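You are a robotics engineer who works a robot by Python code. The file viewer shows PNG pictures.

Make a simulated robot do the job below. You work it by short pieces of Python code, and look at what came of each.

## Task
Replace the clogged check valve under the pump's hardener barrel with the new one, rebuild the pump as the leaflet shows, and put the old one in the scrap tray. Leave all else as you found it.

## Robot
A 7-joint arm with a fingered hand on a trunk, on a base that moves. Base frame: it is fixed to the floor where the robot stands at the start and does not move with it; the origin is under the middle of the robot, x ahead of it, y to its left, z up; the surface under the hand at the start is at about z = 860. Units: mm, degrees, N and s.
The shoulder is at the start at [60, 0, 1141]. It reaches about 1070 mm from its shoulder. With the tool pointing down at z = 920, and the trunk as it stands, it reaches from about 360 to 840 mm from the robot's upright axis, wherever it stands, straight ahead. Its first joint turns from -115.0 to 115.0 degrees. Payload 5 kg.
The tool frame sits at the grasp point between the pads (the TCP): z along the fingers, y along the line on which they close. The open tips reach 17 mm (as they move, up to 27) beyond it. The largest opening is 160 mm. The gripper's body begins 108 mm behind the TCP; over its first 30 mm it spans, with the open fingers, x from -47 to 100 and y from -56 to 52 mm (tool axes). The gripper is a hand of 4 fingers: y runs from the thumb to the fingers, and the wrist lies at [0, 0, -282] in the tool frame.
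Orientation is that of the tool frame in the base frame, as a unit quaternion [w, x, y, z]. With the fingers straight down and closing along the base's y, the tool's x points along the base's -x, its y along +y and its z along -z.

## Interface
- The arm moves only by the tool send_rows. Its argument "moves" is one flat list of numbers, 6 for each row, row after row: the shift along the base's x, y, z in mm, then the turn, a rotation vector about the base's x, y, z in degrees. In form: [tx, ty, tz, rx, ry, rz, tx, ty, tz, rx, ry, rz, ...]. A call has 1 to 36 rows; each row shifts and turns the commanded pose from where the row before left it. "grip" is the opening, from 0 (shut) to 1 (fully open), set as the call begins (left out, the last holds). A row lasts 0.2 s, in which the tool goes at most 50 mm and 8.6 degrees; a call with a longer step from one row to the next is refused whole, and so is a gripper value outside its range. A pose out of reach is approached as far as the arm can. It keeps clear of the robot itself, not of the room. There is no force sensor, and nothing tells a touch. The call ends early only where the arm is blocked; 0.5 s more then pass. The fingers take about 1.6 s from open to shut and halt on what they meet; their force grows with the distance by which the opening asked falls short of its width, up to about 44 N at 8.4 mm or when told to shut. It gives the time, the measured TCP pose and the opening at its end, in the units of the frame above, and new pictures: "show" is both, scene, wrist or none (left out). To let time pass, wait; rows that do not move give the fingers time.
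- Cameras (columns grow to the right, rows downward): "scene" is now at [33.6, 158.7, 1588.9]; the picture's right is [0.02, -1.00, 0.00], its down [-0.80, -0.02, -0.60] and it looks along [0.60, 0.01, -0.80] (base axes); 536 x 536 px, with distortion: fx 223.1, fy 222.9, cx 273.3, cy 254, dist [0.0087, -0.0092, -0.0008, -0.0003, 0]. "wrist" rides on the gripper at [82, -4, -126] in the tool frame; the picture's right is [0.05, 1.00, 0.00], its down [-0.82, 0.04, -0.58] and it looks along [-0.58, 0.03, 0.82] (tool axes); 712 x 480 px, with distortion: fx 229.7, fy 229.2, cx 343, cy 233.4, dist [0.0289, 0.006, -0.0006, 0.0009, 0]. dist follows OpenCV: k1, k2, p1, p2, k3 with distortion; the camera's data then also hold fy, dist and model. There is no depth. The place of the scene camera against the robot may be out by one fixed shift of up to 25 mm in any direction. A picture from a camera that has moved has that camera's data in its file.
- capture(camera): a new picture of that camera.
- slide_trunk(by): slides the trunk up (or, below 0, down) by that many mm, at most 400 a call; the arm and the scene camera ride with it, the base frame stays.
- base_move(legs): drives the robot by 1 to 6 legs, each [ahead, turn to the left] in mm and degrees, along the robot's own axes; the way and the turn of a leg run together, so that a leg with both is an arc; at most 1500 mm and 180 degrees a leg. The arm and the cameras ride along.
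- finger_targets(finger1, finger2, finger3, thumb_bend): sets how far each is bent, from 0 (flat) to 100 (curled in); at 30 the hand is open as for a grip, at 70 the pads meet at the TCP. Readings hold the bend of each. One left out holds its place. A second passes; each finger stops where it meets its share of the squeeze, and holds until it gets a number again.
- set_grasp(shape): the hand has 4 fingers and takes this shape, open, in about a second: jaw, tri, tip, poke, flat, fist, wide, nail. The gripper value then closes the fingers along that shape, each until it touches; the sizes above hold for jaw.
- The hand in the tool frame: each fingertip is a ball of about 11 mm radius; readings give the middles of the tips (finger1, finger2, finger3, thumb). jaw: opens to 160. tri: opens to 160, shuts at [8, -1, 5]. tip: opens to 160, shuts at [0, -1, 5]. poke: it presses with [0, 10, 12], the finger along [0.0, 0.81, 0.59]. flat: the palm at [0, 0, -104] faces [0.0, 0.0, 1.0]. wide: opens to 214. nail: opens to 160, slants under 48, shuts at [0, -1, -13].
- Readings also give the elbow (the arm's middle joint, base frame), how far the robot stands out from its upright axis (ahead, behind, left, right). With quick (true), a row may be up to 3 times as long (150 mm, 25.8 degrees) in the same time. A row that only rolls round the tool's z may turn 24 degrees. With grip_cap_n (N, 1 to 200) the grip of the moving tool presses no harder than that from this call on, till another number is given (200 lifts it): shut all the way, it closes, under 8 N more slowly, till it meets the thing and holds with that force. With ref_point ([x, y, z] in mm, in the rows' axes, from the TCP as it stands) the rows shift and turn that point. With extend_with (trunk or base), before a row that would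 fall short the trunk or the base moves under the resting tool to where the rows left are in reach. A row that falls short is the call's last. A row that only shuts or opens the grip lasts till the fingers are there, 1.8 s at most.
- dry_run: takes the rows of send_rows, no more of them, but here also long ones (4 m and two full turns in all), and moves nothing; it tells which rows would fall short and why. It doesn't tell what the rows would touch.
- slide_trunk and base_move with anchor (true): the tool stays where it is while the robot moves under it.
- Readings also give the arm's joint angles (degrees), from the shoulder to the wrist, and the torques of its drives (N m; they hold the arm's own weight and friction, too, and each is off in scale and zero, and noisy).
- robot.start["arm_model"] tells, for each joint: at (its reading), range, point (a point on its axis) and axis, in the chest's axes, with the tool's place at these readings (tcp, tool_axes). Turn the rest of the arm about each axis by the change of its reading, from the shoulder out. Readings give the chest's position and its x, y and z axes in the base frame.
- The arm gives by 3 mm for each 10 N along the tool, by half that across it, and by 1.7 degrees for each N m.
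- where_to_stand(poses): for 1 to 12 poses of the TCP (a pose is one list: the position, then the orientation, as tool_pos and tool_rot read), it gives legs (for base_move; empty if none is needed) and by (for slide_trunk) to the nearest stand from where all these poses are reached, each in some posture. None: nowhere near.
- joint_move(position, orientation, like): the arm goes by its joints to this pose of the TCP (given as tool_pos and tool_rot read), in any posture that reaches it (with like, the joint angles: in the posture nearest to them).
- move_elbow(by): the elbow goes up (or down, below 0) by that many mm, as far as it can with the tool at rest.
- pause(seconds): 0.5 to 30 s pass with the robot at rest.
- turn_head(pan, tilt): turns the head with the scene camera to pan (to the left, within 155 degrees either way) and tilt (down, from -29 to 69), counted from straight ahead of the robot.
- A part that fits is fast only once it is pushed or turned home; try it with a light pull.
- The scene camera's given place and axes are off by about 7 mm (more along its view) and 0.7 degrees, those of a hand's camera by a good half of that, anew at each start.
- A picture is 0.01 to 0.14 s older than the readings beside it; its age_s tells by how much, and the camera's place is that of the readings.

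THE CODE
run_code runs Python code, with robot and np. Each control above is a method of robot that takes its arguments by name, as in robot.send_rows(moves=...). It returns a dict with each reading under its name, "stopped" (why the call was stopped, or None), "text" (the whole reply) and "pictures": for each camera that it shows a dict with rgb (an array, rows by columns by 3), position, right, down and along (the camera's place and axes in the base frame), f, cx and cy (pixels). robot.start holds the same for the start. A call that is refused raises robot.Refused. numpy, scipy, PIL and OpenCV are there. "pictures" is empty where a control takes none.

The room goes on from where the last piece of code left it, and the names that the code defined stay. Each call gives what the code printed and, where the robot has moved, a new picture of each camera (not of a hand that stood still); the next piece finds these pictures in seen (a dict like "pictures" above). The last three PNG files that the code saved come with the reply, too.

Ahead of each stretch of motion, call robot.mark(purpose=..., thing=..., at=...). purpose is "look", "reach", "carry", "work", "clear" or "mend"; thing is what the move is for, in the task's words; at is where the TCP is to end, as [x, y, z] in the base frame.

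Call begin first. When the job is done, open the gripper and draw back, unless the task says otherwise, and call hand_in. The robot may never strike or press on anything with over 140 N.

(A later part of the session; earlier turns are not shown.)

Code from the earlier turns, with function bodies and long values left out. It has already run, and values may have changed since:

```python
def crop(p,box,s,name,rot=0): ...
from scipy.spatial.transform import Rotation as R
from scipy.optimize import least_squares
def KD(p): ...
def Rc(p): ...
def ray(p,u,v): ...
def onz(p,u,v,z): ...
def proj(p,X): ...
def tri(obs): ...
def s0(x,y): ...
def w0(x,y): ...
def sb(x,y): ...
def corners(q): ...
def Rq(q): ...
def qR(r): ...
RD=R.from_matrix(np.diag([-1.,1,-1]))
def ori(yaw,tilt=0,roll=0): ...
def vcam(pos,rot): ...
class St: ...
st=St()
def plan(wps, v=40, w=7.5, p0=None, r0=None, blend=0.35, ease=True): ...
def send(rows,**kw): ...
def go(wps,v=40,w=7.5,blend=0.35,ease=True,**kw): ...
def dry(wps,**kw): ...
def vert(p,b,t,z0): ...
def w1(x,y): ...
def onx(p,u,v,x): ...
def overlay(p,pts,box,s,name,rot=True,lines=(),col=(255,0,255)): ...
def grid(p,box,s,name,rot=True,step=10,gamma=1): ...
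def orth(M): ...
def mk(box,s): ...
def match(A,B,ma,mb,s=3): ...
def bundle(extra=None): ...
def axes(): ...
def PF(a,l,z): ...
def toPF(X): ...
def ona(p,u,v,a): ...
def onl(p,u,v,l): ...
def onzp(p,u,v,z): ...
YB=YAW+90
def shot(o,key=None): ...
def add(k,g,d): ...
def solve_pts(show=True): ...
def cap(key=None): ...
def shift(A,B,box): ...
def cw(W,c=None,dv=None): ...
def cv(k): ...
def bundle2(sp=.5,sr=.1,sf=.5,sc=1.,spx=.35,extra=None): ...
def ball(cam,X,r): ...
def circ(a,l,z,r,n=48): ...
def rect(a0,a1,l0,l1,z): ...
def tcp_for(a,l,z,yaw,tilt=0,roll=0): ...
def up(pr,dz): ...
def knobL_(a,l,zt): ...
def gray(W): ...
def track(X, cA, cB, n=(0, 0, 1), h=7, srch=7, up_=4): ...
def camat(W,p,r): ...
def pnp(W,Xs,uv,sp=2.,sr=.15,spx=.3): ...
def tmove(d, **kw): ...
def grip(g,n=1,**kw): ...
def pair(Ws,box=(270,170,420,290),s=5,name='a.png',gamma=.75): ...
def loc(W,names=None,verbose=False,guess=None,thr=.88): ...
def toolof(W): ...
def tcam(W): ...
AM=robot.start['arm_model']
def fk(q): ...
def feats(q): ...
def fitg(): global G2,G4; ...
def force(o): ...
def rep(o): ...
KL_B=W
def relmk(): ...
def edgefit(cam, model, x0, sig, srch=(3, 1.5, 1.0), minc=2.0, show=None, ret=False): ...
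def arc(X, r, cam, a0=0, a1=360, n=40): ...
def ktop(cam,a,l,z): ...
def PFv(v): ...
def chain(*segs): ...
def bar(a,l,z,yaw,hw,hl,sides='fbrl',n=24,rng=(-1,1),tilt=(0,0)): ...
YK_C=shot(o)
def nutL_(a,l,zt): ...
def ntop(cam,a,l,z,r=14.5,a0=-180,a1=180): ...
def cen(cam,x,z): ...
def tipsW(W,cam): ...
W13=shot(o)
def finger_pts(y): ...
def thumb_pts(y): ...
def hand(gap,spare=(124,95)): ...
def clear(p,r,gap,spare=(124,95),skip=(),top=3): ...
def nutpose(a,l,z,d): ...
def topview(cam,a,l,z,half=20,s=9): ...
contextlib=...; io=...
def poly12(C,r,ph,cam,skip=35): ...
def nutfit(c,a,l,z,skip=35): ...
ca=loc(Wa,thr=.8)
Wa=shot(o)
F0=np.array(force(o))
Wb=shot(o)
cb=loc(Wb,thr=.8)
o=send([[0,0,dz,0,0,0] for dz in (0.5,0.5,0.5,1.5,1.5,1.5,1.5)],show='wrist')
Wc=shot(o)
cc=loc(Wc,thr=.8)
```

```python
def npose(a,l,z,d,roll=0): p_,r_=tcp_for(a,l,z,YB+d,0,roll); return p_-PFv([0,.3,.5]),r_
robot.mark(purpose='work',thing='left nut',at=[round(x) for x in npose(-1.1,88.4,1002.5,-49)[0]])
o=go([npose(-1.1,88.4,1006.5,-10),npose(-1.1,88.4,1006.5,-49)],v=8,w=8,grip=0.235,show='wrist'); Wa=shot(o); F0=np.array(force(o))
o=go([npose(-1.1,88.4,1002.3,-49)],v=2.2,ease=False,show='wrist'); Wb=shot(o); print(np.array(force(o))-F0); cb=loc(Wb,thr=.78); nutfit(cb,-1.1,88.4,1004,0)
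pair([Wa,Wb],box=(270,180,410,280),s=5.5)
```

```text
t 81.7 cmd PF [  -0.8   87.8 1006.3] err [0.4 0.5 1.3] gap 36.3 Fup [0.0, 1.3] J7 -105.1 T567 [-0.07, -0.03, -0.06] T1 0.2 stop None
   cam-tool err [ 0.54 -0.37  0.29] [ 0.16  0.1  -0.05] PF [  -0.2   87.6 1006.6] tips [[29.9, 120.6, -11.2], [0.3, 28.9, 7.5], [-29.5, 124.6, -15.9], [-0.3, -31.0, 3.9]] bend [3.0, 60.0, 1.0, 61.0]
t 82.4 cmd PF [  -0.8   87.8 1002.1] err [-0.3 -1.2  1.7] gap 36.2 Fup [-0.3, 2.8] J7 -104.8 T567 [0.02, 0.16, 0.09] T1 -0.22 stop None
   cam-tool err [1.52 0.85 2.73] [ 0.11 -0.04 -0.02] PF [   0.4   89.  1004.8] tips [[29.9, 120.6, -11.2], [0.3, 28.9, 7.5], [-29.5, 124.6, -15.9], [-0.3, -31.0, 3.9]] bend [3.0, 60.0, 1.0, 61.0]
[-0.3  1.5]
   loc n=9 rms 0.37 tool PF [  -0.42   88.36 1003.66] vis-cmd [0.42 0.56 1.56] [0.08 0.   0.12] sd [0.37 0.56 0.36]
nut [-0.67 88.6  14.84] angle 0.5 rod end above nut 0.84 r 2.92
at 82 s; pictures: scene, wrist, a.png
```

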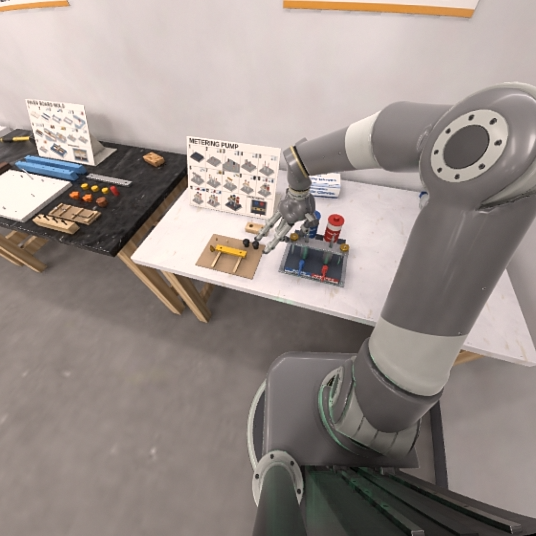

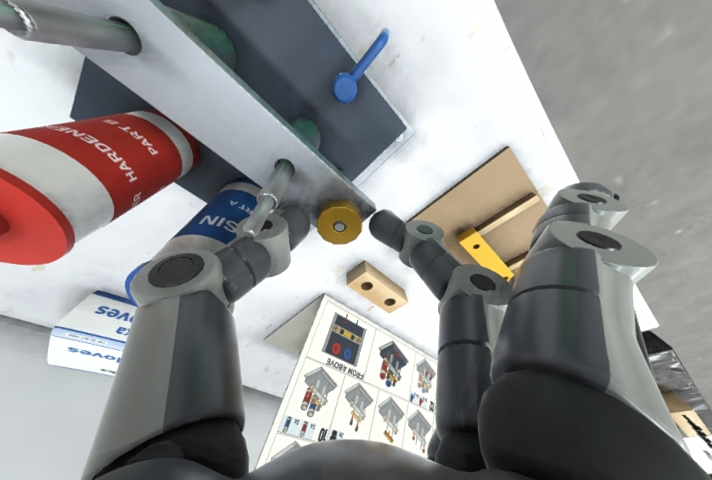

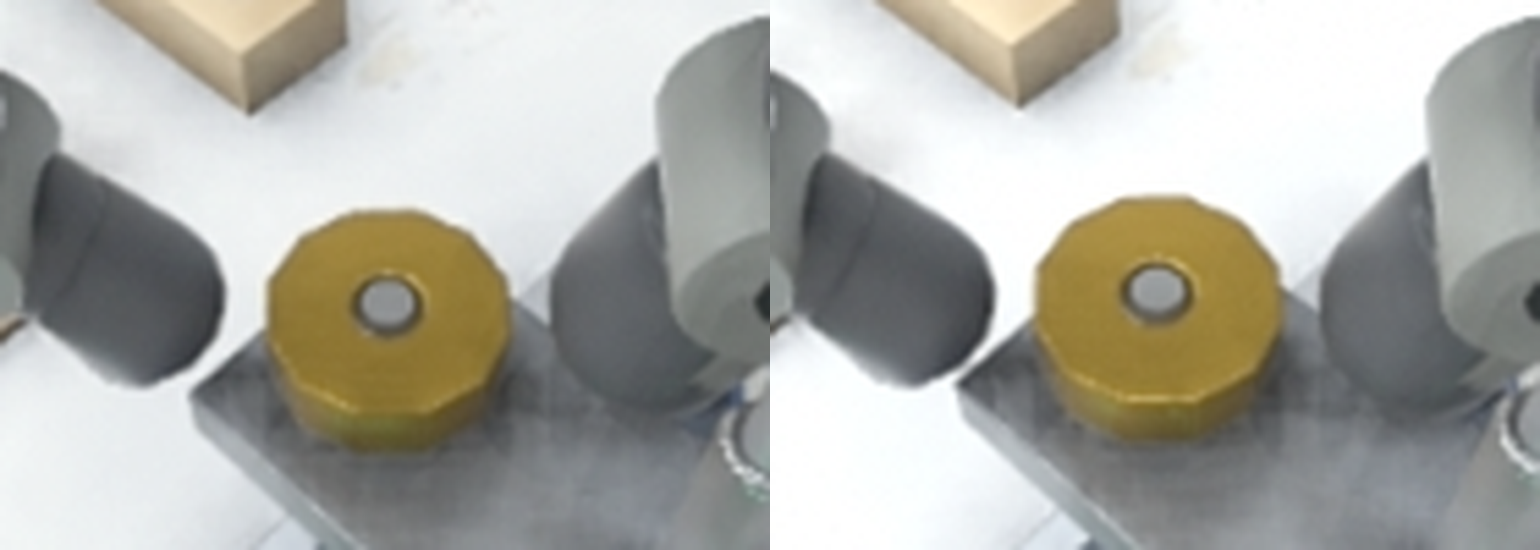

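```python
o=grip(0,n=3,grip_cap_n=15,show='wrist'); Wa=shot(o); ca=loc(Wa,thr=.78); nutfit(ca,-1.1,88.4,1004)
o=go([npose(-1.1,88.4,1002.5,-34)],w=7.5,ease=False,show='wrist'); Wb=shot(o); cb=loc(Wb,thr=.78); nutfit(cb,-1.1,88.4,1004)
pair([Wa,Wb],box=(270,180,410,280),s=5.5)
```

```text
t 83.7 cmd PF [  -0.8   87.8 1002.1] err [-0.5 -1.   1.4] gap 26.5 Fup [-1.1, 2.3] J7 -104.8 T567 [-0.08, 0.11, 0.05] T1 -0.17 stop None
   cam-tool err [1.36 1.05 2.49] [ 0.12 -0.01 -0.03] PF [   0.2   89.2 1004.6] tips [[29.5, 113.8, -5.7], [0.1, 23.2, 5.5], [-31.0, 112.7, -6.0], [0.4, -25.3, 4.1]] bend [9.0, 64.0, 12.0, 63.0]
   loc n=9 rms 0.38 tool PF [  -0.57   88.34 1002.84] vis-cmd [0.27 0.54 0.74] [0.12 0.02 0.11] sd [0.35 0.51 0.35]
nut [-0.8  88.67 14.86] angle 29.8 rod end above nut 0.99 r 2.93
t 84.6 cmd PF [  -0.8   87.9 1002.3] err [-0.6 -1.   1.3] gap 25.3 Fup [-1.1, 0.2] J7 -118.7 T567 [0.05, 0.11, 0.01] T1 0.16 stop None
   cam-tool err [0.04 1.18 0.46] [-0.    0.13  0.18] PF [  -1.    89.  1002.8] tips [[30.2, 105.9, 1.0], [0.1, 23.2, 5.5], [-29.8, 98.9, 3.4], [0.5, -24.4, 3.7]] bend [17.0, 65.0, 24.0, 64.0]
   loc n=12 rms 0.31 tool PF [  -0.97   88.13 1003.16] vis-cmd [-0.2   0.25  0.86] [0.05 0.09 0.15] sd [0.28 0.41 0.28]
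nut [-1.   88.59 14.91] angle 13.0 rod end above nut 0.71 r 2.99
at 85 s; pictures: scene, wrist, a.png
```

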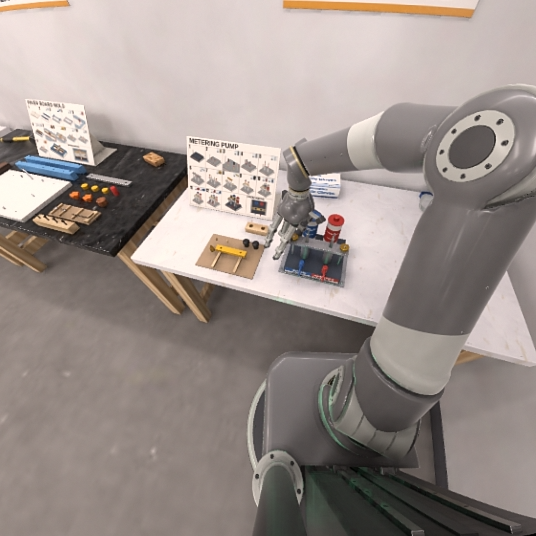

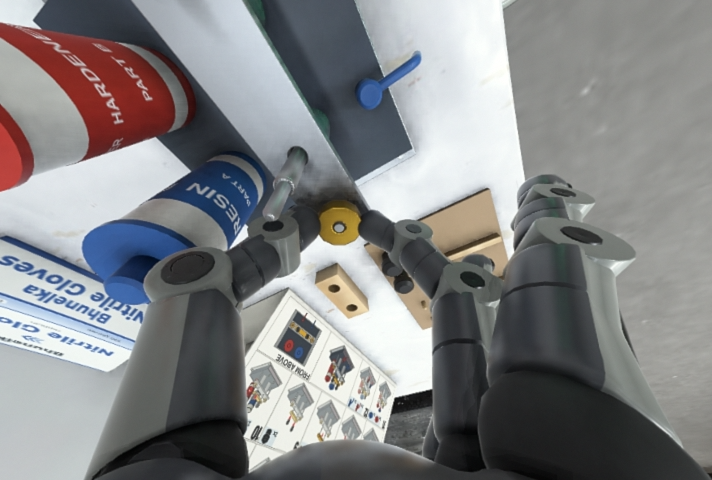

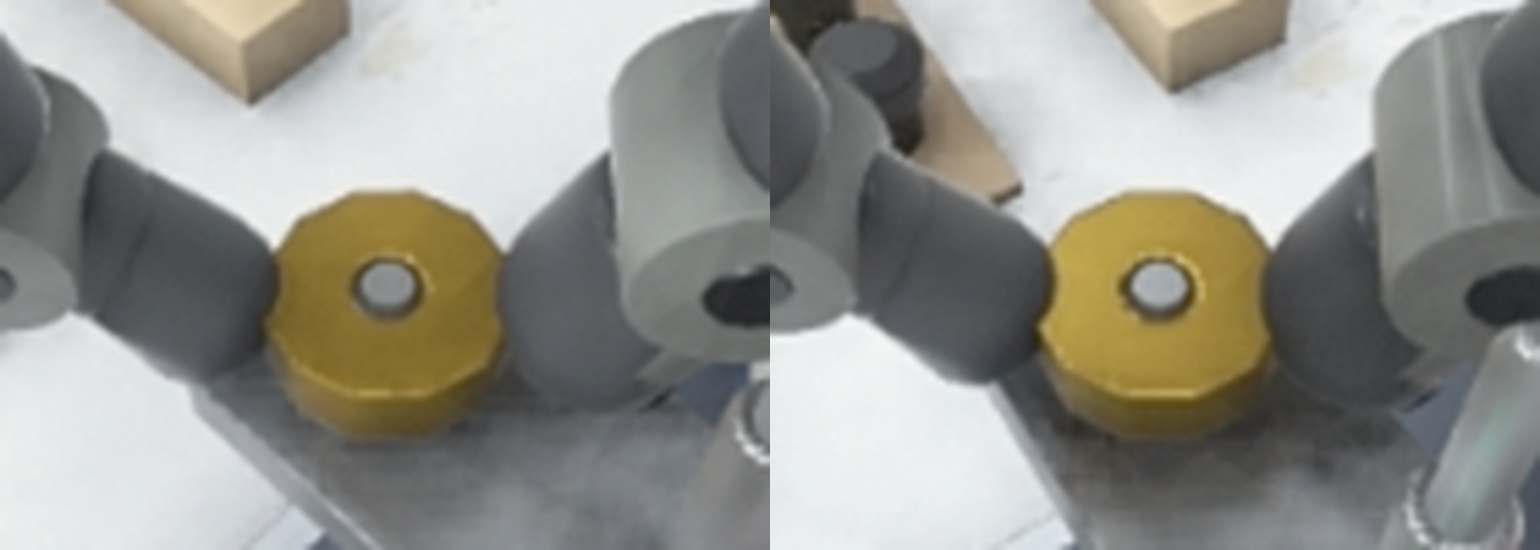

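```python
o=go([npose(-1.1,88.4,1003.0,20)],w=8,show='wrist'); Wc=shot(o); cc=loc(Wc,thr=.78); nutfit(cc,-1.1,88.4,1004); print(o['joint angles'])
pair([Wa,Wc],box=(270,180,410,280),s=5.5)
```

```text
t 86.5 cmd PF [  -0.7   88.2 1002.8] err [-0.5 -1.6  1.2] gap 25.3 Fup [-4.0, -2.3] J7 -168.3 T567 [-0.26, -0.04, 0.04] T1 0.37 stop None
   cam-tool err [-0.07  0.    2.26] [-0.14  0.28 -0.11] PF [  -0.8   88.2 1005.1] tips [[29.7, 96.0, 4.1], [0.1, 23.2, 5.5], [-30.0, 95.8, 3.9], [0.5, -24.4, 3.7]] bend [26.0, 65.0, 27.0, 64.0]
   loc n=9 rms 0.49 tool PF [  -0.54   88.25 1002.94] vis-cmd [0.18 0.01 0.14] [-0.05  0.29 -1.89] sd [0.5  0.51 0.65]
nut [-0.92 88.21 14.69] angle 6.7 rod end above nut 0.57 r 3.04
[30.3, 29.6, 54.0, 107.0, -46.9, 68.2, -168.3]
at 86 s; pictures: scene, wrist, a.png
```

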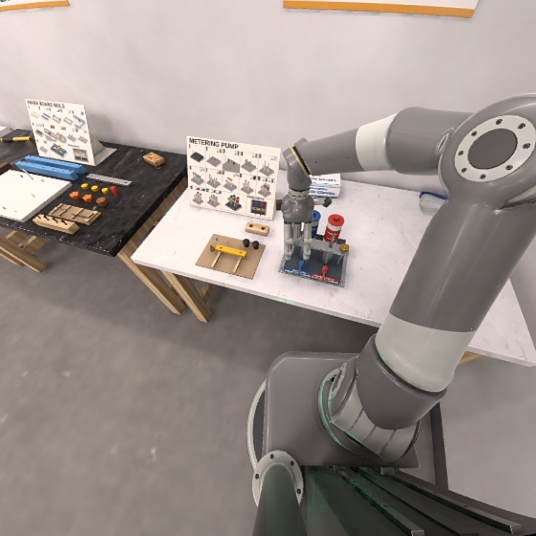

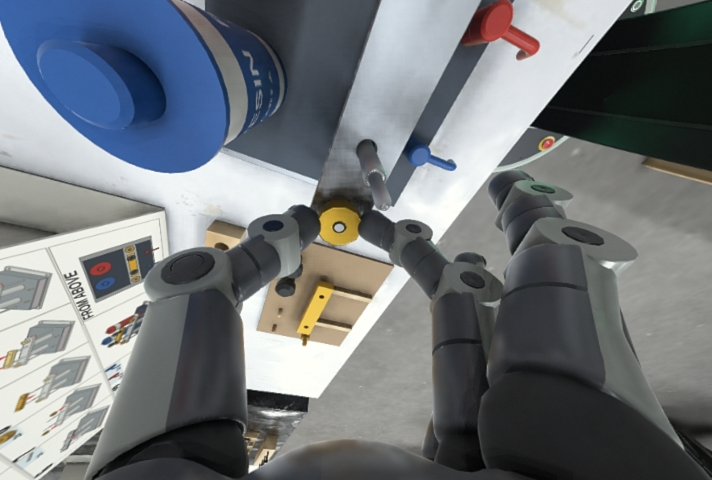

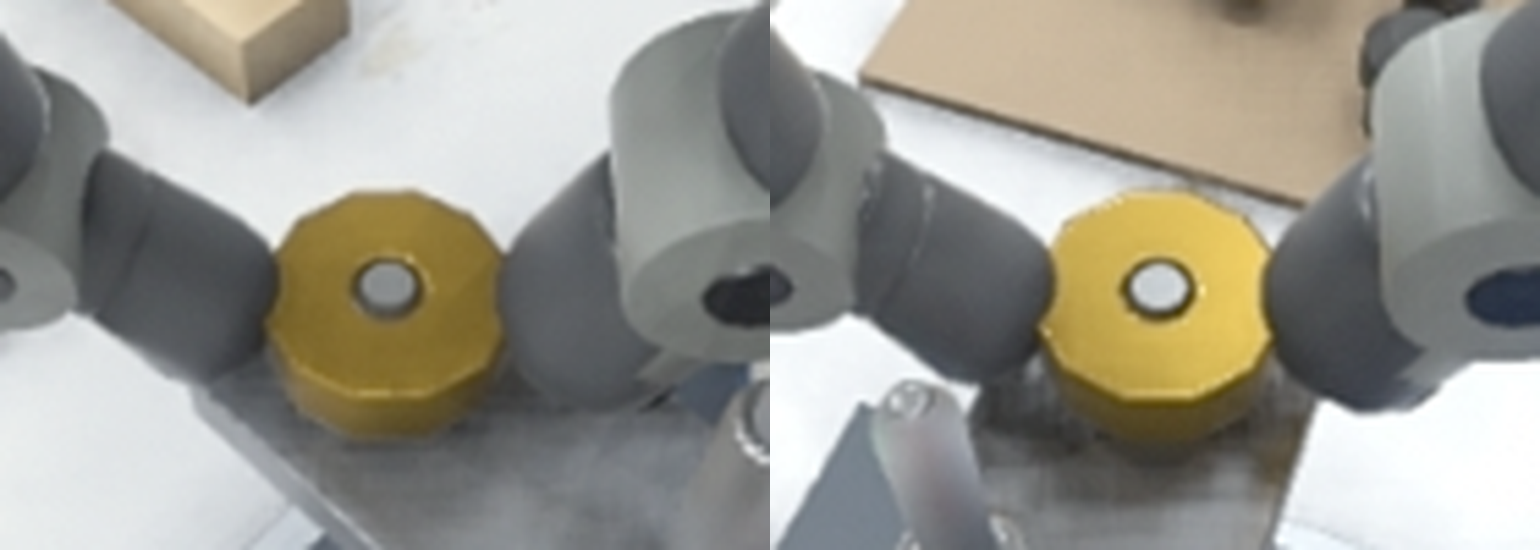

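```python
Wc2=cap()
def inhand(W):
    c=camat(W,PF(0,0,1003),ori(YB)); return nutfit(c,0,0,1004)
for W in (Wa,Wb,Wc,Wc2): inhand(W)
pair([Wa,Wb,Wc2],box=(325,212,355,242),s=16)
```

```text
cap err [-0.07  0.    2.26] [-0.14  0.28 -0.11] PF [  -0.8   88.2 1005.1] age 0.134 tips None
nut [-0.34  0.17 14.86] angle 18.4 rod end above nut 0.97 r 2.93
nut [-0.27  0.26 14.88] angle 16.8 rod end above nut 0.70 r 2.98
nut [-0.4   0.12 14.68] angle 18.3 rod end above nut 0.58 r 3.05
nut [-0.4   0.1  14.67] angle 18.4 rod end above nut 0.60 r 3.04
at 86 s; pictures: a.png
```

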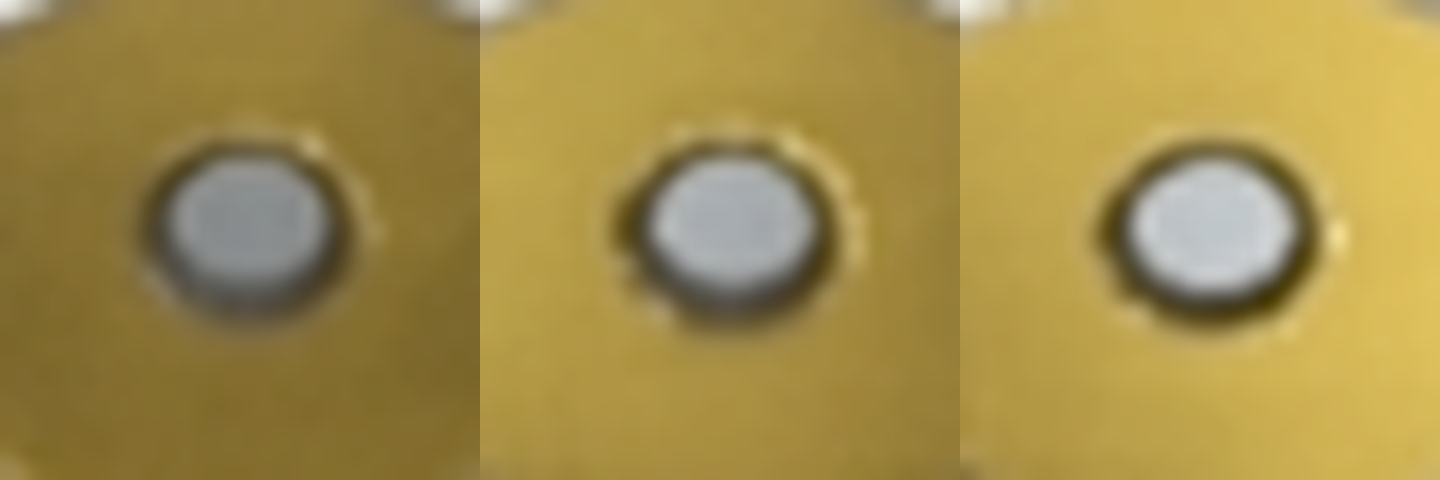

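```python
def quiet(f,*a,**k):
    with contextlib.redirect_stdout(io.StringIO()): return f(*a,**k)
def dnow(): return (np.degrees((st.r*RD.inv()).as_rotvec()[2])-YB+180)%360-180
def rolls(deg,dz0=0,dz1=0,mx=21):
    s=np.sign(deg); a=abs(deg); e=min(8,a/2); n=int(np.ceil((a-2*e)/mx))
    return [[0,0,dz0,0,0,s*e]]+[[0,0,0,0,0,s*(a-2*e)/n] for _ in range(n)]+[[0,0,dz1,0,0,s*e]]
Z6=[[0]*6]
def stroke(d0,d1,z0,z1,cap_=15,open_=0.235):
    o=quiet(send,Z6+rolls(d0-dnow(),0,z0-st.p[2]),grip=open_); Fa=np.array(force(o))
    if o['stopped']: print(o['text']); return o
    o=quiet(send,Z6+rolls(d1-d0,0,z1-z0)+Z6,grip=0,grip_cap_n=cap_,show='wrist')
    W=quiet(shot,o); print('t',o['time'],'z',round(st.p[2],1),'F back',Fa,'F end',np.array(force(o)),'T7',o['joint torques'][6],'J7',o['joint angles'][6],'tips',W['tips'][[1,3],1],o['stopped'],end=' | '); inhand(W); return o
Ws=[]
for i in range(3):
    o=stroke(-52,22,1002.5+.3*i,1003.5+.3*i); Ws.append(o['pictures']['wrist'])
pair(Ws,box=(300,190,380,270),s=6)
```

```text
t 91.1 z 1003.5 F back [-0.6  0.4] F end [-6.2 -2.1] T7 0.0 J7 -169.9 tips [ 21.7 -24.1] None | nut [-0.02  0.03 14.83] angle 24.1 rod end above nut 0.06 r 3.01
t 96.1 z 1003.8 F back [ 0.3 -0.5] F end [-5.8  2.3] T7 0.03 J7 -170.2 tips [ 22.2 -24.3] None | nut [-0.26  0.3  14.89] angle 7.9 rod end above nut -0.13 r 2.97
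t 100.7 z 1004.1 F back [-1.5  1.9] F end [-3.8  2.3] T7 0.02 J7 -170.5 tips [ 21.6 -24.1] None | nut [-0.72  0.01 14.65] angle 22.5 rod end above nut -0.05 r 3.03
at 101 s; pictures: scene, wrist, a.png
```

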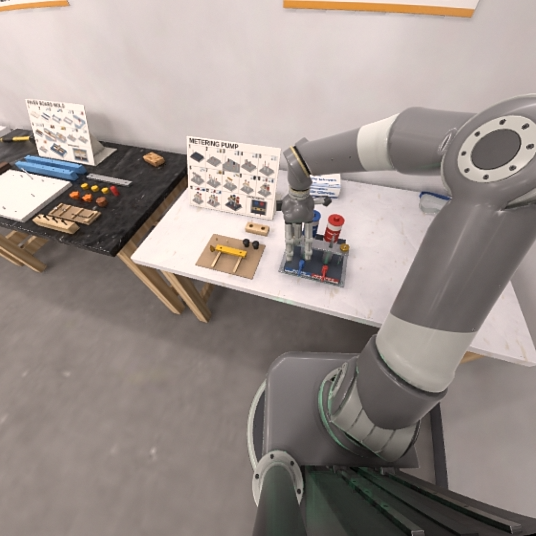

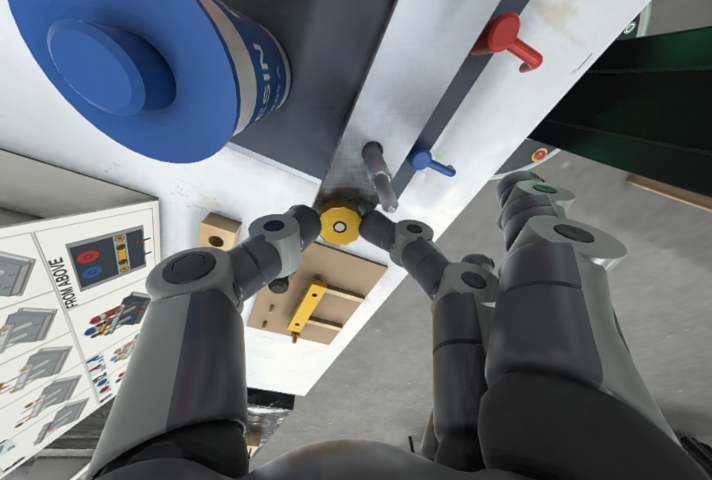

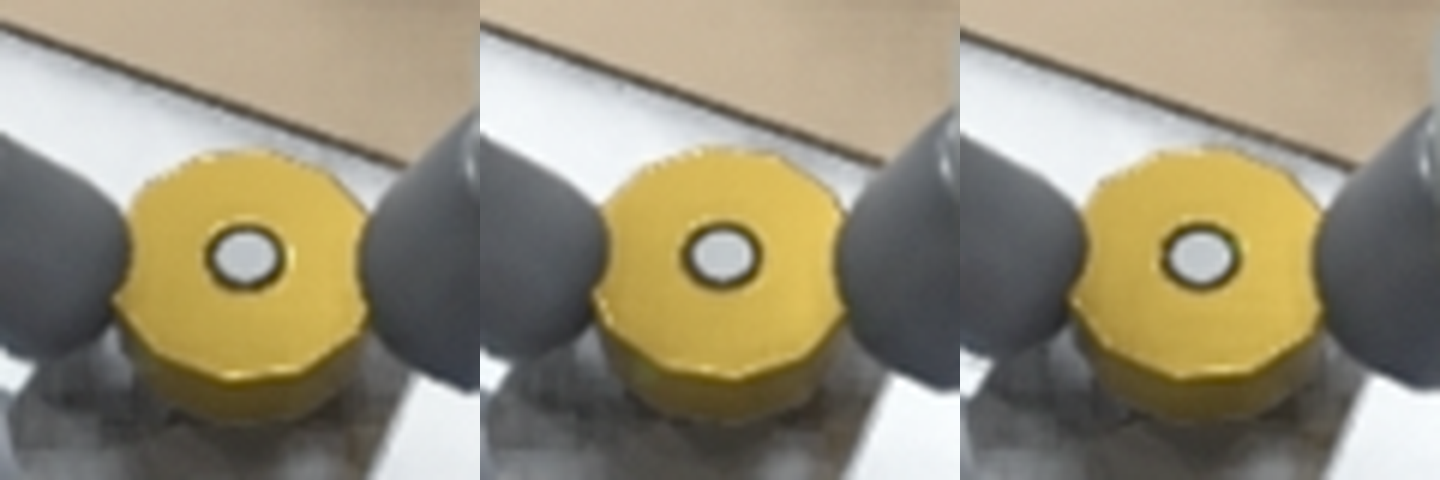

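```python
Wa=Ws[-1]
o=send([[0,0,1.2,0,0,0]]*2+Z6,show='wrist'); Wb=shot(o); inhand(Wb)
pair([Wa,Wb],box=(300,190,380,270),s=8)
```

```text
t 101.3 cmd PF [  -0.7   88.2 1006.5] err [ 0.7 -0.3 -1.2] gap 25.5 Fup [-10.9, -4.4] J7 -170.5 T567 [-0.54, 0.33, 0.04] T1 1.07 stop None
   cam-tool err [ 0.31  0.07 -1.35] [ 0.19  0.29 -0.06] PF [  -0.4   88.4 1005.1] tips [[30.3, 100.4, 3.5], [0.1, 21.6, 4.9], [-29.7, 99.0, 2.5], [-0.1, -24.1, 4.1]] bend [23.0, 64.0, 23.0, 64.0]
nut [-0.49 -0.08 14.8 ] angle 22.5 rod end above nut -0.46 r 2.98
at 101 s; pictures: scene, wrist, a.png
```

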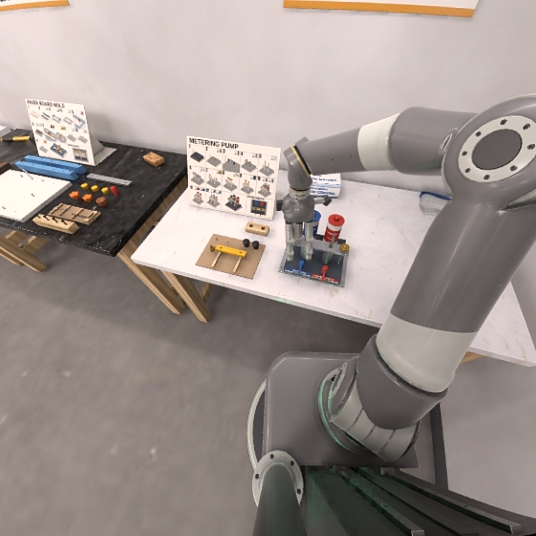

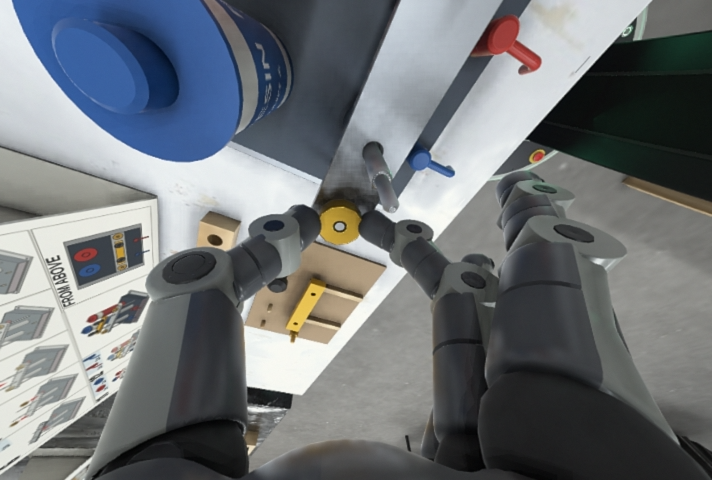

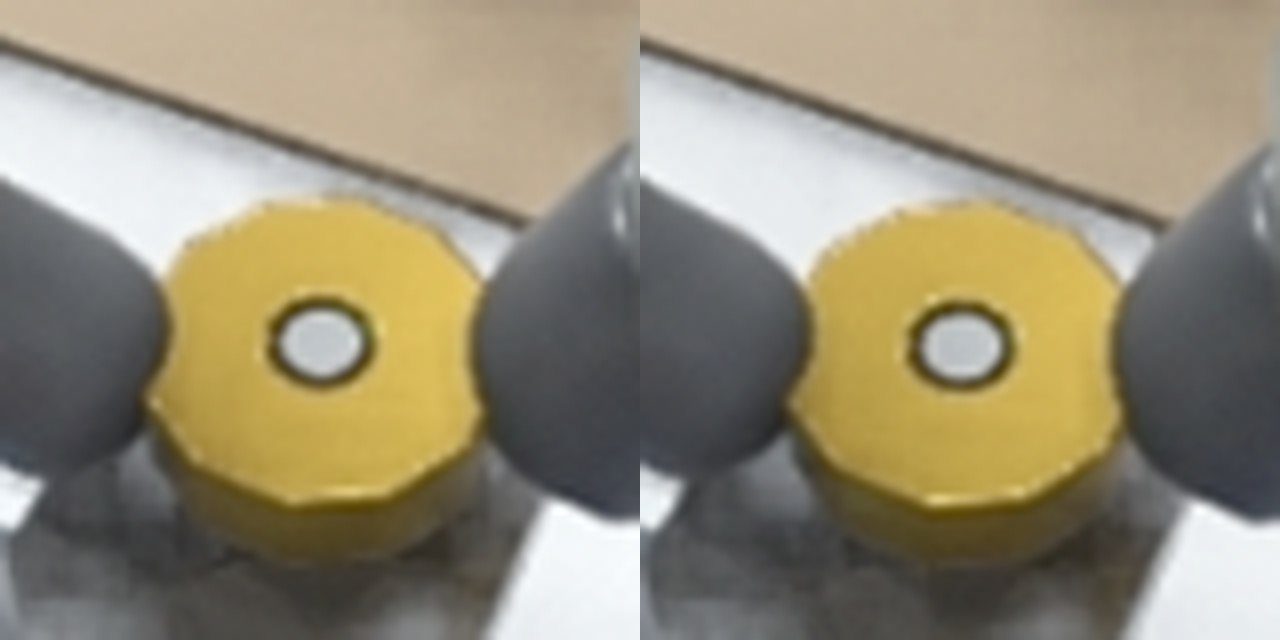

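```python
def rodend(W):
    buf=io.StringIO()
    with contextlib.redirect_stdout(buf): inhand(W)
    return float(buf.getvalue().split('rod end above nut')[1].split()[0])
Ws=[]; nL=4
for i in range(4):
    z0=1002.8+.27*(nL-2)
    o=stroke(-53,22,z0,z0+1.8); Ws.append(o['pictures']['wrist']); nL+=1
    if o['stopped'] or force(o)[0]>-3.5: break
pair(Ws,box=(300,190,380,270),s=4.5)
```

```text
t 106.5 z 1005.1 F back [0.1 0.3] F end [-7.4 -2.6] T7 0.01 J7 -170.2 tips [ 22.3 -24. ] None | nut [-0.5   0.21 14.87] angle 6.0 rod end above nut -0.56 r 3.01
t 111.3 z 1005.4 F back [0.2 1.1] F end [-5.  -2.8] T7 -0.03 J7 -170.6 tips [ 21.7 -23.5] None | nut [-0.18  0.14 14.79] angle 21.0 rod end above nut -0.75 r 2.99
t 116.2 z 1005.7 F back [-3.   1.3] F end [-7.2 -5.4] T7 -0.04 J7 -170.4 tips [ 22.2 -24.2] None | nut [-0.31  0.06 14.62] angle 2.4 rod end above nut -0.62 r 2.98
t 120.8 z 1006.0 F back [-1.5  1.1] F end [-8.  -5.1] T7 0.06 J7 -170.5 tips [ 21.  -25.1] None | nut [ 0.37 -0.15 14.84] angle 14.7 rod end above nut -1.15 r 2.95
at 121 s; pictures: scene, wrist, a.png
```

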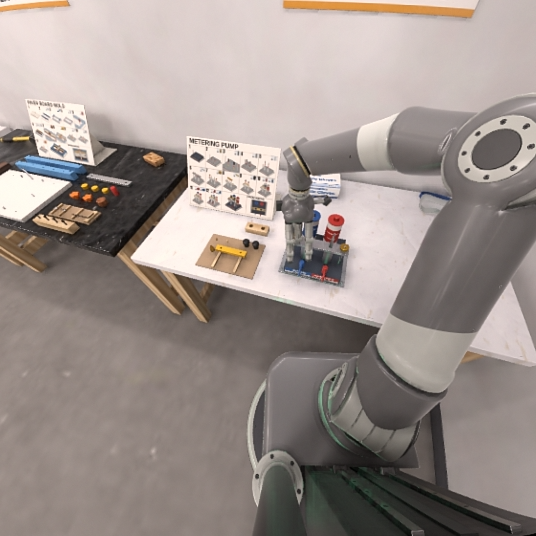

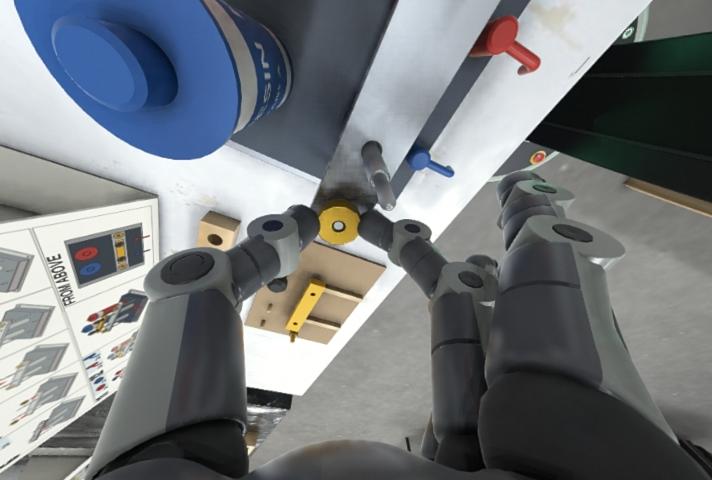

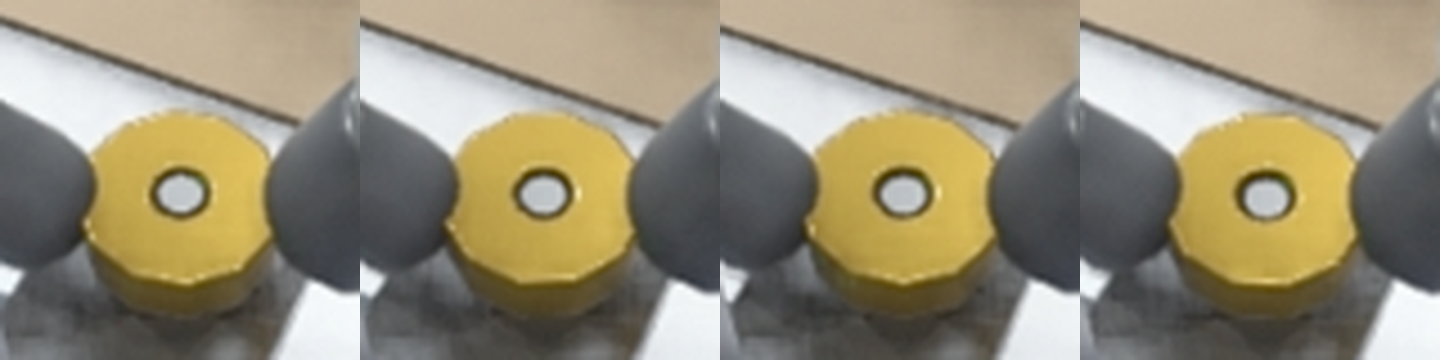

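```python
Ws=[]
for i in range(4):
    z0=1002.6+.25*(nL-2)
    o=stroke(-53,22,z0,z0+1.8); Ws.append(o['pictures']['wrist']); nL+=1
    if o['stopped'] or force(o)[0]>-3.8: break
pair(Ws,box=(300,190,380,270),s=4.5)
```

```text
t 125.5 z 1005.9 F back [-2.6 -0.4] F end [-7.6 -1.5] T7 0.05 J7 -170.6 tips [ 22.7 -24. ] None | nut [-0.13  0.13 14.73] angle 26.1 rod end above nut -1.15 r 2.95
t 130.7 z 1006.2 F back [-1.1  0.9] F end [-7.2 -2.6] T7 0.05 J7 -170.4 tips [ 21.4 -24.7] None | nut [-0.62 -0.03 14.65] angle 8.4 rod end above nut -1.25 r 2.94
t 135.8 z 1006.4 F back [0.4 1.7] F end [-11.3  -5.5] T7 0.04 J7 -170.6 tips [ 21.5 -23.5] None | nut [-0.51  0.19 14.67] angle 21.3 rod end above nut -1.49 r 2.92
t 140.4 z 1006.6 F back [-1.   1.5] F end [-9.2 -5.9] T7 0.02 J7 -170.6 tips [ 21.8 -23.8] None | nut [-0.36 -0.14 14.69] angle 1.7 rod end above nut -1.73 r 2.89
at 140 s; pictures: scene, wrist, a.png
```

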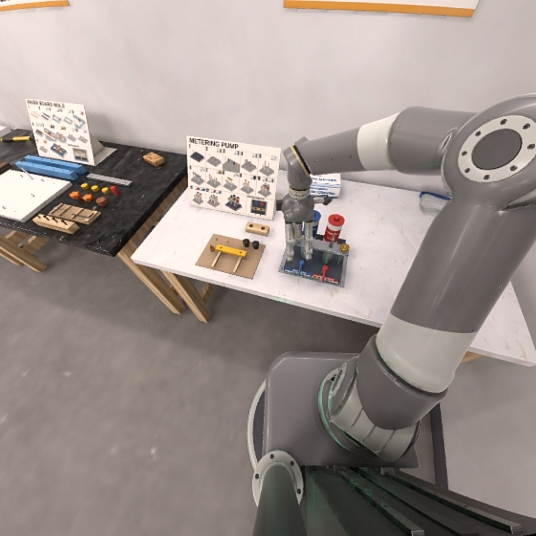

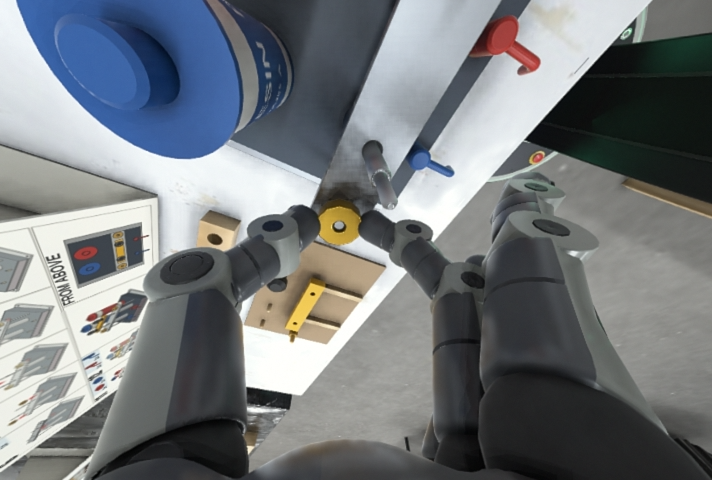

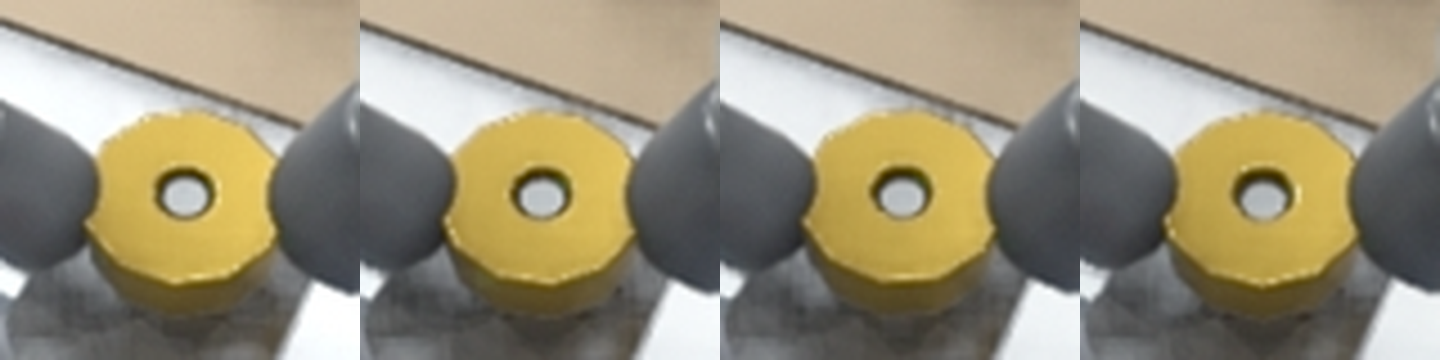

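```python
Ws=[]
for i in range(4):
    z0=1003.6+.24*i
    o=stroke(-53,22,z0,z0+1.8); Ws.append(o['pictures']['wrist']); nL+=1
    if o['stopped'] or force(o)[0]>-3.8: break
pair(Ws,box=(300,190,380,270),s=4.5)
```

```text
t 145.2 z 1005.4 F back [-0.9 -0.3] F end [-6.2 -0.9] T7 0.0 J7 -170.7 tips [ 22.  -24.8] None | nut [-0.63  1.15 14.86] angle 16.1 rod end above nut -2.07 r 2.89
t 149.9 z 1005.6 F back [-2.8  0.7] F end [-7.3 -4.6] T7 0.0 J7 -170.7 tips [ 22.6 -24.6] None | nut [-0.62  1.45 14.97] angle 28.5 rod end above nut -2.20 r 2.87
t 154.7 z 1005.9 F back [-0.9  1.6] F end [-9.5 -6.1] T7 0.03 J7 -170.5 tips [ 21.6 -23.7] None | nut [-0.39  1.59 14.97] angle 10.1 rod end above nut -2.40 r 2.83
t 159.7 z 1006.1 F back [-2.3  0.1] F end [-8.6 -1.7] T7 0.0 J7 -170.1 tips [ 21.8 -24.3] None | nut [-0.55  1.82 14.95] angle 23.7 rod end above nut -2.55 r 2.81
at 160 s; pictures: scene, wrist, a.png
```

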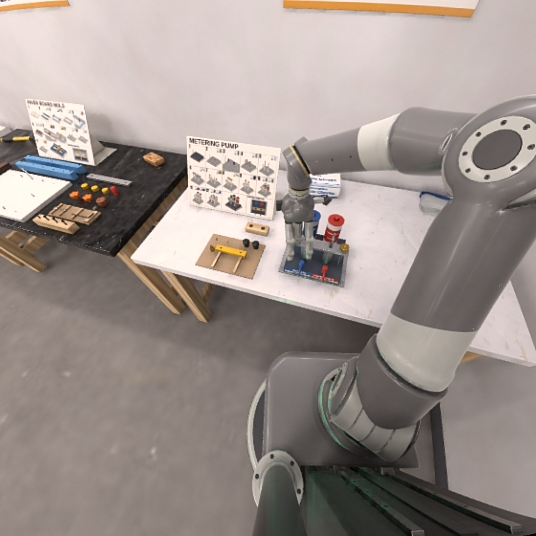

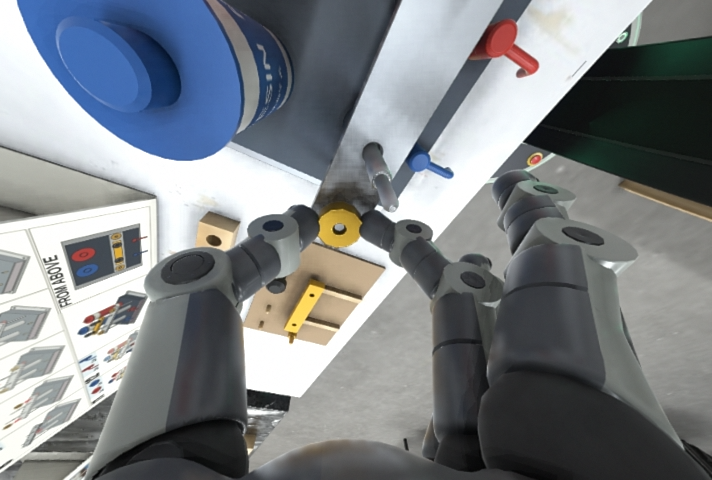

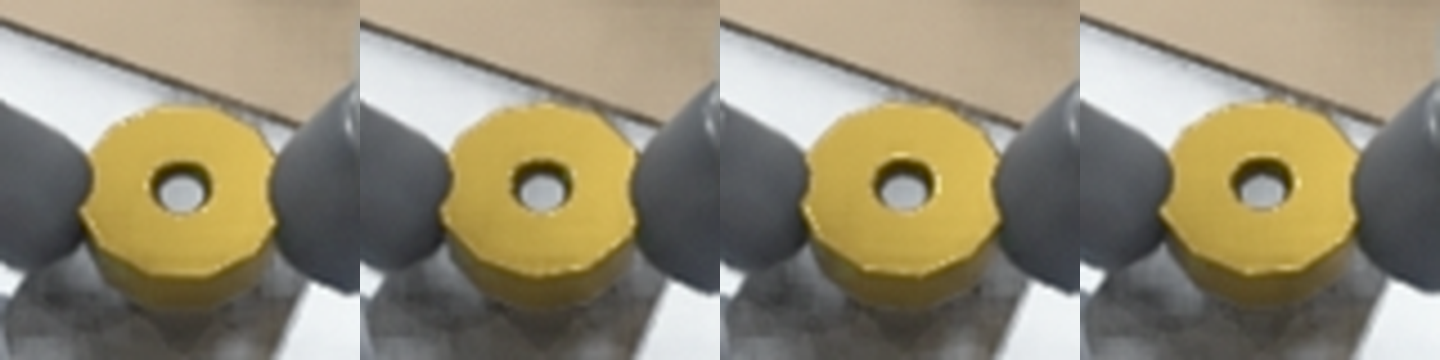

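```python
W=Ws[-1]; c=loc(W,thr=.78)
x=edgefit(c,lambda x:[arc(PF(-1+x[0]*0,88.4,x[0]),x[1],c,-60,60),arc(PF(-1,88.4,x[0]),x[1],c,130,230)],[1008,14.7],[3,.3])
def fk6(q):
    pts=np.array(AM['point'],float); ax=np.array(AM['axis'],float); ax/=np.linalg.norm(ax,axis=1)[:,None]; tcp=np.array(AM['tcp'],float); Rt=R.from_matrix(np.array(AM['tool_axes']).T)
    for i in range(7):
        r=R.from_rotvec(ax[i]*np.radians(q[i]-AM['at'][i])); o=pts[i].copy()
        if i<6: pts[i+1:]=o+r.apply(pts[i+1:]-o); ax[i+1:]=r.apply(ax[i+1:])
        tcp=o+r.apply(tcp-o); Rt=r*Rt
    ch=np.array([.5,0,1141.2]); return tcp+ch,Rt,pts+ch
RNG=np.array(AM['range'])
def ik(p,r,q0,j3=None):
    def f(q):
        t,Rt,_=fk6(q); return np.r_[t-p,np.degrees((Rt*r.inv()).as_rotvec())*5,(q[2]-(q0[2] if j3 is None else j3))*.5]
    s=least_squares(f,q0); return s.x.round(0),round(s.cost,2)
print(st.last['joint angles'],fk6(st.last['joint angles'])[0],st.p)
for j3 in (0,-30,50):
  for nm,(p_,r_) in dict(Lm=npose(-1,88,1003,-55),Lp=npose(-1,88,1003,55),Rm=npose(-1,-88,1003,-55),Rp=npose(-1,-88,1003,55),mat=npose(-100,330,890,0),peg=npose(5,420,900,-40),tray=(np.array([483,-490,920.]),ori(0)),hi=npose(0,88,1120,0)).items():
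    print(j3,nm,ik(p_,r_,[0,30,j3,100,-140,-65,-20],j3),ik(p_,r_,[0,30,j3,100,150,-65,-20],j3)[0])
```

```text
loc n=9 rms 0.49 tool PF [  -0.47   88.17 1004.37] vis-cmd [ 0.25 -0.07 -1.75] [-0.12  0.21  0.21] sd [0.4  0.25 0.6 ]
   edgefit [1007.51   14.33] n 77 / 80 mad 0.21
[31.3, 30.1, 55.3, 107.0, -48.0, 68.8, -170.1] [ 554.33  108.72 1005.59] [ 553.74  109.59 1006.12]
0 Lm (array([ -12.,   20.,   -0.,  108., -163.,  -62.,   99.]), np.float64(0.0)) [-12.  20.  -0. 108. 197. -62.  99.]
0 Lp (array([ -13.,   20.,   -0.,  107., -163.,  -62.,  -11.]), np.float64(0.0)) [-13.  20.  -0. 107. 197. -62. -11.]
0 Rm (array([   8.,   13.,    0.,  117., -164.,  -58.,   77.]), np.float64(0.0)) [  8.  13.   0. 117. 196. -58.  77.]
0 Rp (array([   8.,   13.,    0.,  117., -164.,  -58.,  -33.]), np.float64(0.0)) [  8.  13.   0. 117. 196. -58. -33.]
0 mat (array([ -39.,   40.,   -0.,   94., -166.,  -54.,   68.]), np.float64(0.0)) [-39.  40.  -0.  94. 194. -54.  68.]
0 peg (array([ -36.,   58.,    0.,   57., -158.,  -77.,  113.]), np.float64(0.0)) [-36.  58.   0.  57. 202. -77. 113.]
0 tray (array([  49.,   44.,    0.,   80., -162.,  -66.,   59.]), np.float64(0.0)) [ 49.  44.   0.  80. 198. -66.  59.]
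0 hi (array([ -12.,   13.,   -0.,   98., -157.,  -81.,   50.]), np.float64(0.0)) [-12.  13.   0.  98. 203. -81.  50.]
-30 Lm (array([ -37.,   22.,  -30.,  108., -149.,  -63.,   88.]), np.float64(0.0)) [-37.  22. -30. 108. 211. -63.  88.]
-30 Lp (array([ -37.,   22.,  -30.,  107., -149.,  -63.,  -22.]), np.float64(0.0)) [-37.  22. -30. 107. 211. -63. -22.]
-30 Rm (array([ -19.,   15.,  -30.,  117., -155.,  -59.,   69.]), np.float64(0.0)) [-19.  15. -30. 117. 205. -59.  69.]
-30 Rp (array([ -19.,   15.,  -30.,  117., -155.,  -59.,  -41.]), np.float64(0.0)) [-19.  15. -30. 117. 205. -59. -41.]
-30 mat (array([ -60.,   43.,  -30.,   94., -138.,  -58.,   50.]), np.float64(0.0)) [-60.  43. -30.  94. 222. -58.  50.]
-30 peg (array([ -50.,   62.,  -30.,   57., -129.,  -81.,  101.]), np.float64(0.0)) [-50.  62. -30.  57. 231. -81. 101.]
-30 tray (array([  30.,   48.,  -30.,   80., -135.,  -69.,   44.]), np.float64(0.0)) [ 30.  48. -30.  80. 225. -69.  44.]
-30 hi (array([ -38.,   15.,  -30.,   98., -149.,  -82.,   44.]), np.float64(0.0)) [-38.  15. -30.  98. 211. -82.  44.]
50 Lm (array([ 120., -101.,   62.,  108.,    2., -180.,  116.]), np.float64(16.91)) [ 28.  28.  50. 108. 173. -66. 121.]
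50 Lp (array([  28.,   28.,   50.,  107., -187.,  -66.,   11.]), np.float64(0.0)) [ 28.  28.  50. 107. 173. -66.  11.]
50 Rm (array([ 135., -101.,   62.,  117.,   -3., -180.,   89.]), np.float64(17.2)) [ 51.  19.  50. 117. 178. -61.  95.]
50 Rp (array([  51.,   19.,   50.,  117., -182.,  -61.,  -15.]), np.float64(0.0)) [ 51.  19.  50. 117. 178. -61. -15.]
50 mat (array([  -4.,   51.,   50.,   94., -207.,  -67.,  103.]), np.float64(0.0)) [ -4.  51.  50.  94. 153. -67. 103.]
50 peg (array([ -15.,   67.,   50.,   57., -202.,  -88.,  137.]), np.float64(0.0)) [-15.  67.  50.  57. 158. -88. 137.]
50 tray (array([ 199., -111.,   52.,   80.,   32., -180.,   98.]), np.float64(0.47)) [  79.   55.   50.   80.  158.  -77. -271.]
50 hi (array([  29.,   19.,   50.,   98., -171.,  -83.,   64.]), np.float64(0.0)) [ 29.  19.  50.  98. 189. -83.  64.]
at 160 s; pictures: none, as the robot has not moved
```

```python
for nm,l in (('L',88),('R',-88)):
    q=np.array(st.last['joint angles'])
    for j3 in (55,70,80,90,100,110):
        q,cst=ik(*npose(-1,l,1005,55),q,j3); print(nm,j3,q,cst,'elbow',fk6(q)[2][3].round(0))
print(st.last['elbow'])
```

```text
L 55 [  31.   30.   55.  107.  -47.   68. -203.] 0.0 elbow [ 260.  -82. 1465.]
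L 70 [  40.   39.   70.  107.  -63.   76. -196.] 0.0 elbow [ 279. -135. 1433.]
L 80 [  44.   49.   80.  107.  -76.   85. -191.] 0.0 elbow [ 301. -178. 1390.]
L 90 [  45.   62.   90.  107.  -93.   98. -190.] 0.0 elbow [ 330. -214. 1323.]
L 100 [  44.   76.  100.  107. -113.  117. -194.] 0.0 elbow [ 356. -232. 1242.]
L 110 [  40.   90.  110.  107. -138.  140. -206.] 0.0 elbow [ 381. -220. 1155.]
R 55 [  55.   21.   55.  117.  -38.   62. -226.] 0.0 elbow [ 179. -112. 1494.]
R 70 [  66.   29.   70.  117.  -51.   67. -217.] 0.0 elbow [ 175. -167. 1473.]
R 80 [  70.   39.   80.  117.  -65.   75. -211.] 0.0 elbow [ 182. -221. 1438.]
R 90 [  72.   54.   90.  117.  -83.   89. -206.] 0.0 elbow [ 195. -286. 1369.]
R 100 [  70.   71.  100.  117. -104.  110. -207.] 0.0 elbow [ 221. -328. 1274.]
R 110 [  66.   89.  110.  117. -131.  137. -219.] 0.0 elbow [ 252. -338. 1162.]
[258.6, -85.0, 1462.5]
at 160 s; pictures: none, as the robot has not moved
```

```python
Ws=[]
for i in range(8):
    z0=1004.6+.26*i
    o=stroke(-53,22,z0,z0+1.8); Ws.append(o['pictures']['wrist']); nL+=1
    if o['stopped'] or force(o)[0]>-4.0: break
pair(Ws[-4:],box=(300,190,380,270),s=4.5); print(nL)
```

```text
t 164.5 z 1006.4 F back [-1.4  1.3] F end [-7.2 -2.6] T7 0.07 J7 -170.1 tips [ 22.3 -24. ] None | nut [-0.7   1.58 14.92] angle 5.7 rod end above nut -2.70 r 2.79
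t 169.2 z 1006.7 F back [-2.3  2.1] F end [-8.6 -4.9] T7 -0.01 J7 -170.6 tips [ 21.9 -24.4] None | nut [-0.6   2.15 15.04] angle 18.1 rod end above nut -3.08 r 2.72
t 174.3 z 1006.9 F back [-0.5 -0.6] F end [-8.5 -4.2] T7 0.01 J7 -170.3 tips [ 22.3 -25.2] None | nut [ 0.12  0.94 15.  ] angle 28.2 rod end above nut -2.96 r 2.64
t 178.9 z 1007.2 F back [-1.8  1.5] F end [-1.2  0.2] T7 0.08 J7 -170.7 tips [ 22.1 -23.5] None | numpy/_core/fromnumeric.py:3860: RuntimeWarning: Mean of empty slice.
  return _methods._mean(a, axis=axis, dtype=dtype,
numpy/_core/_methods.py:144: RuntimeWarning: invalid value encountered in scalar divide
  ret = ret.dtype.type(ret / rcount)
nut [-0.52  1.54 14.93] angle 13.3 rod end above nut 0.00 r 3.10
20
at 179 s; pictures: scene, wrist, a.png
```

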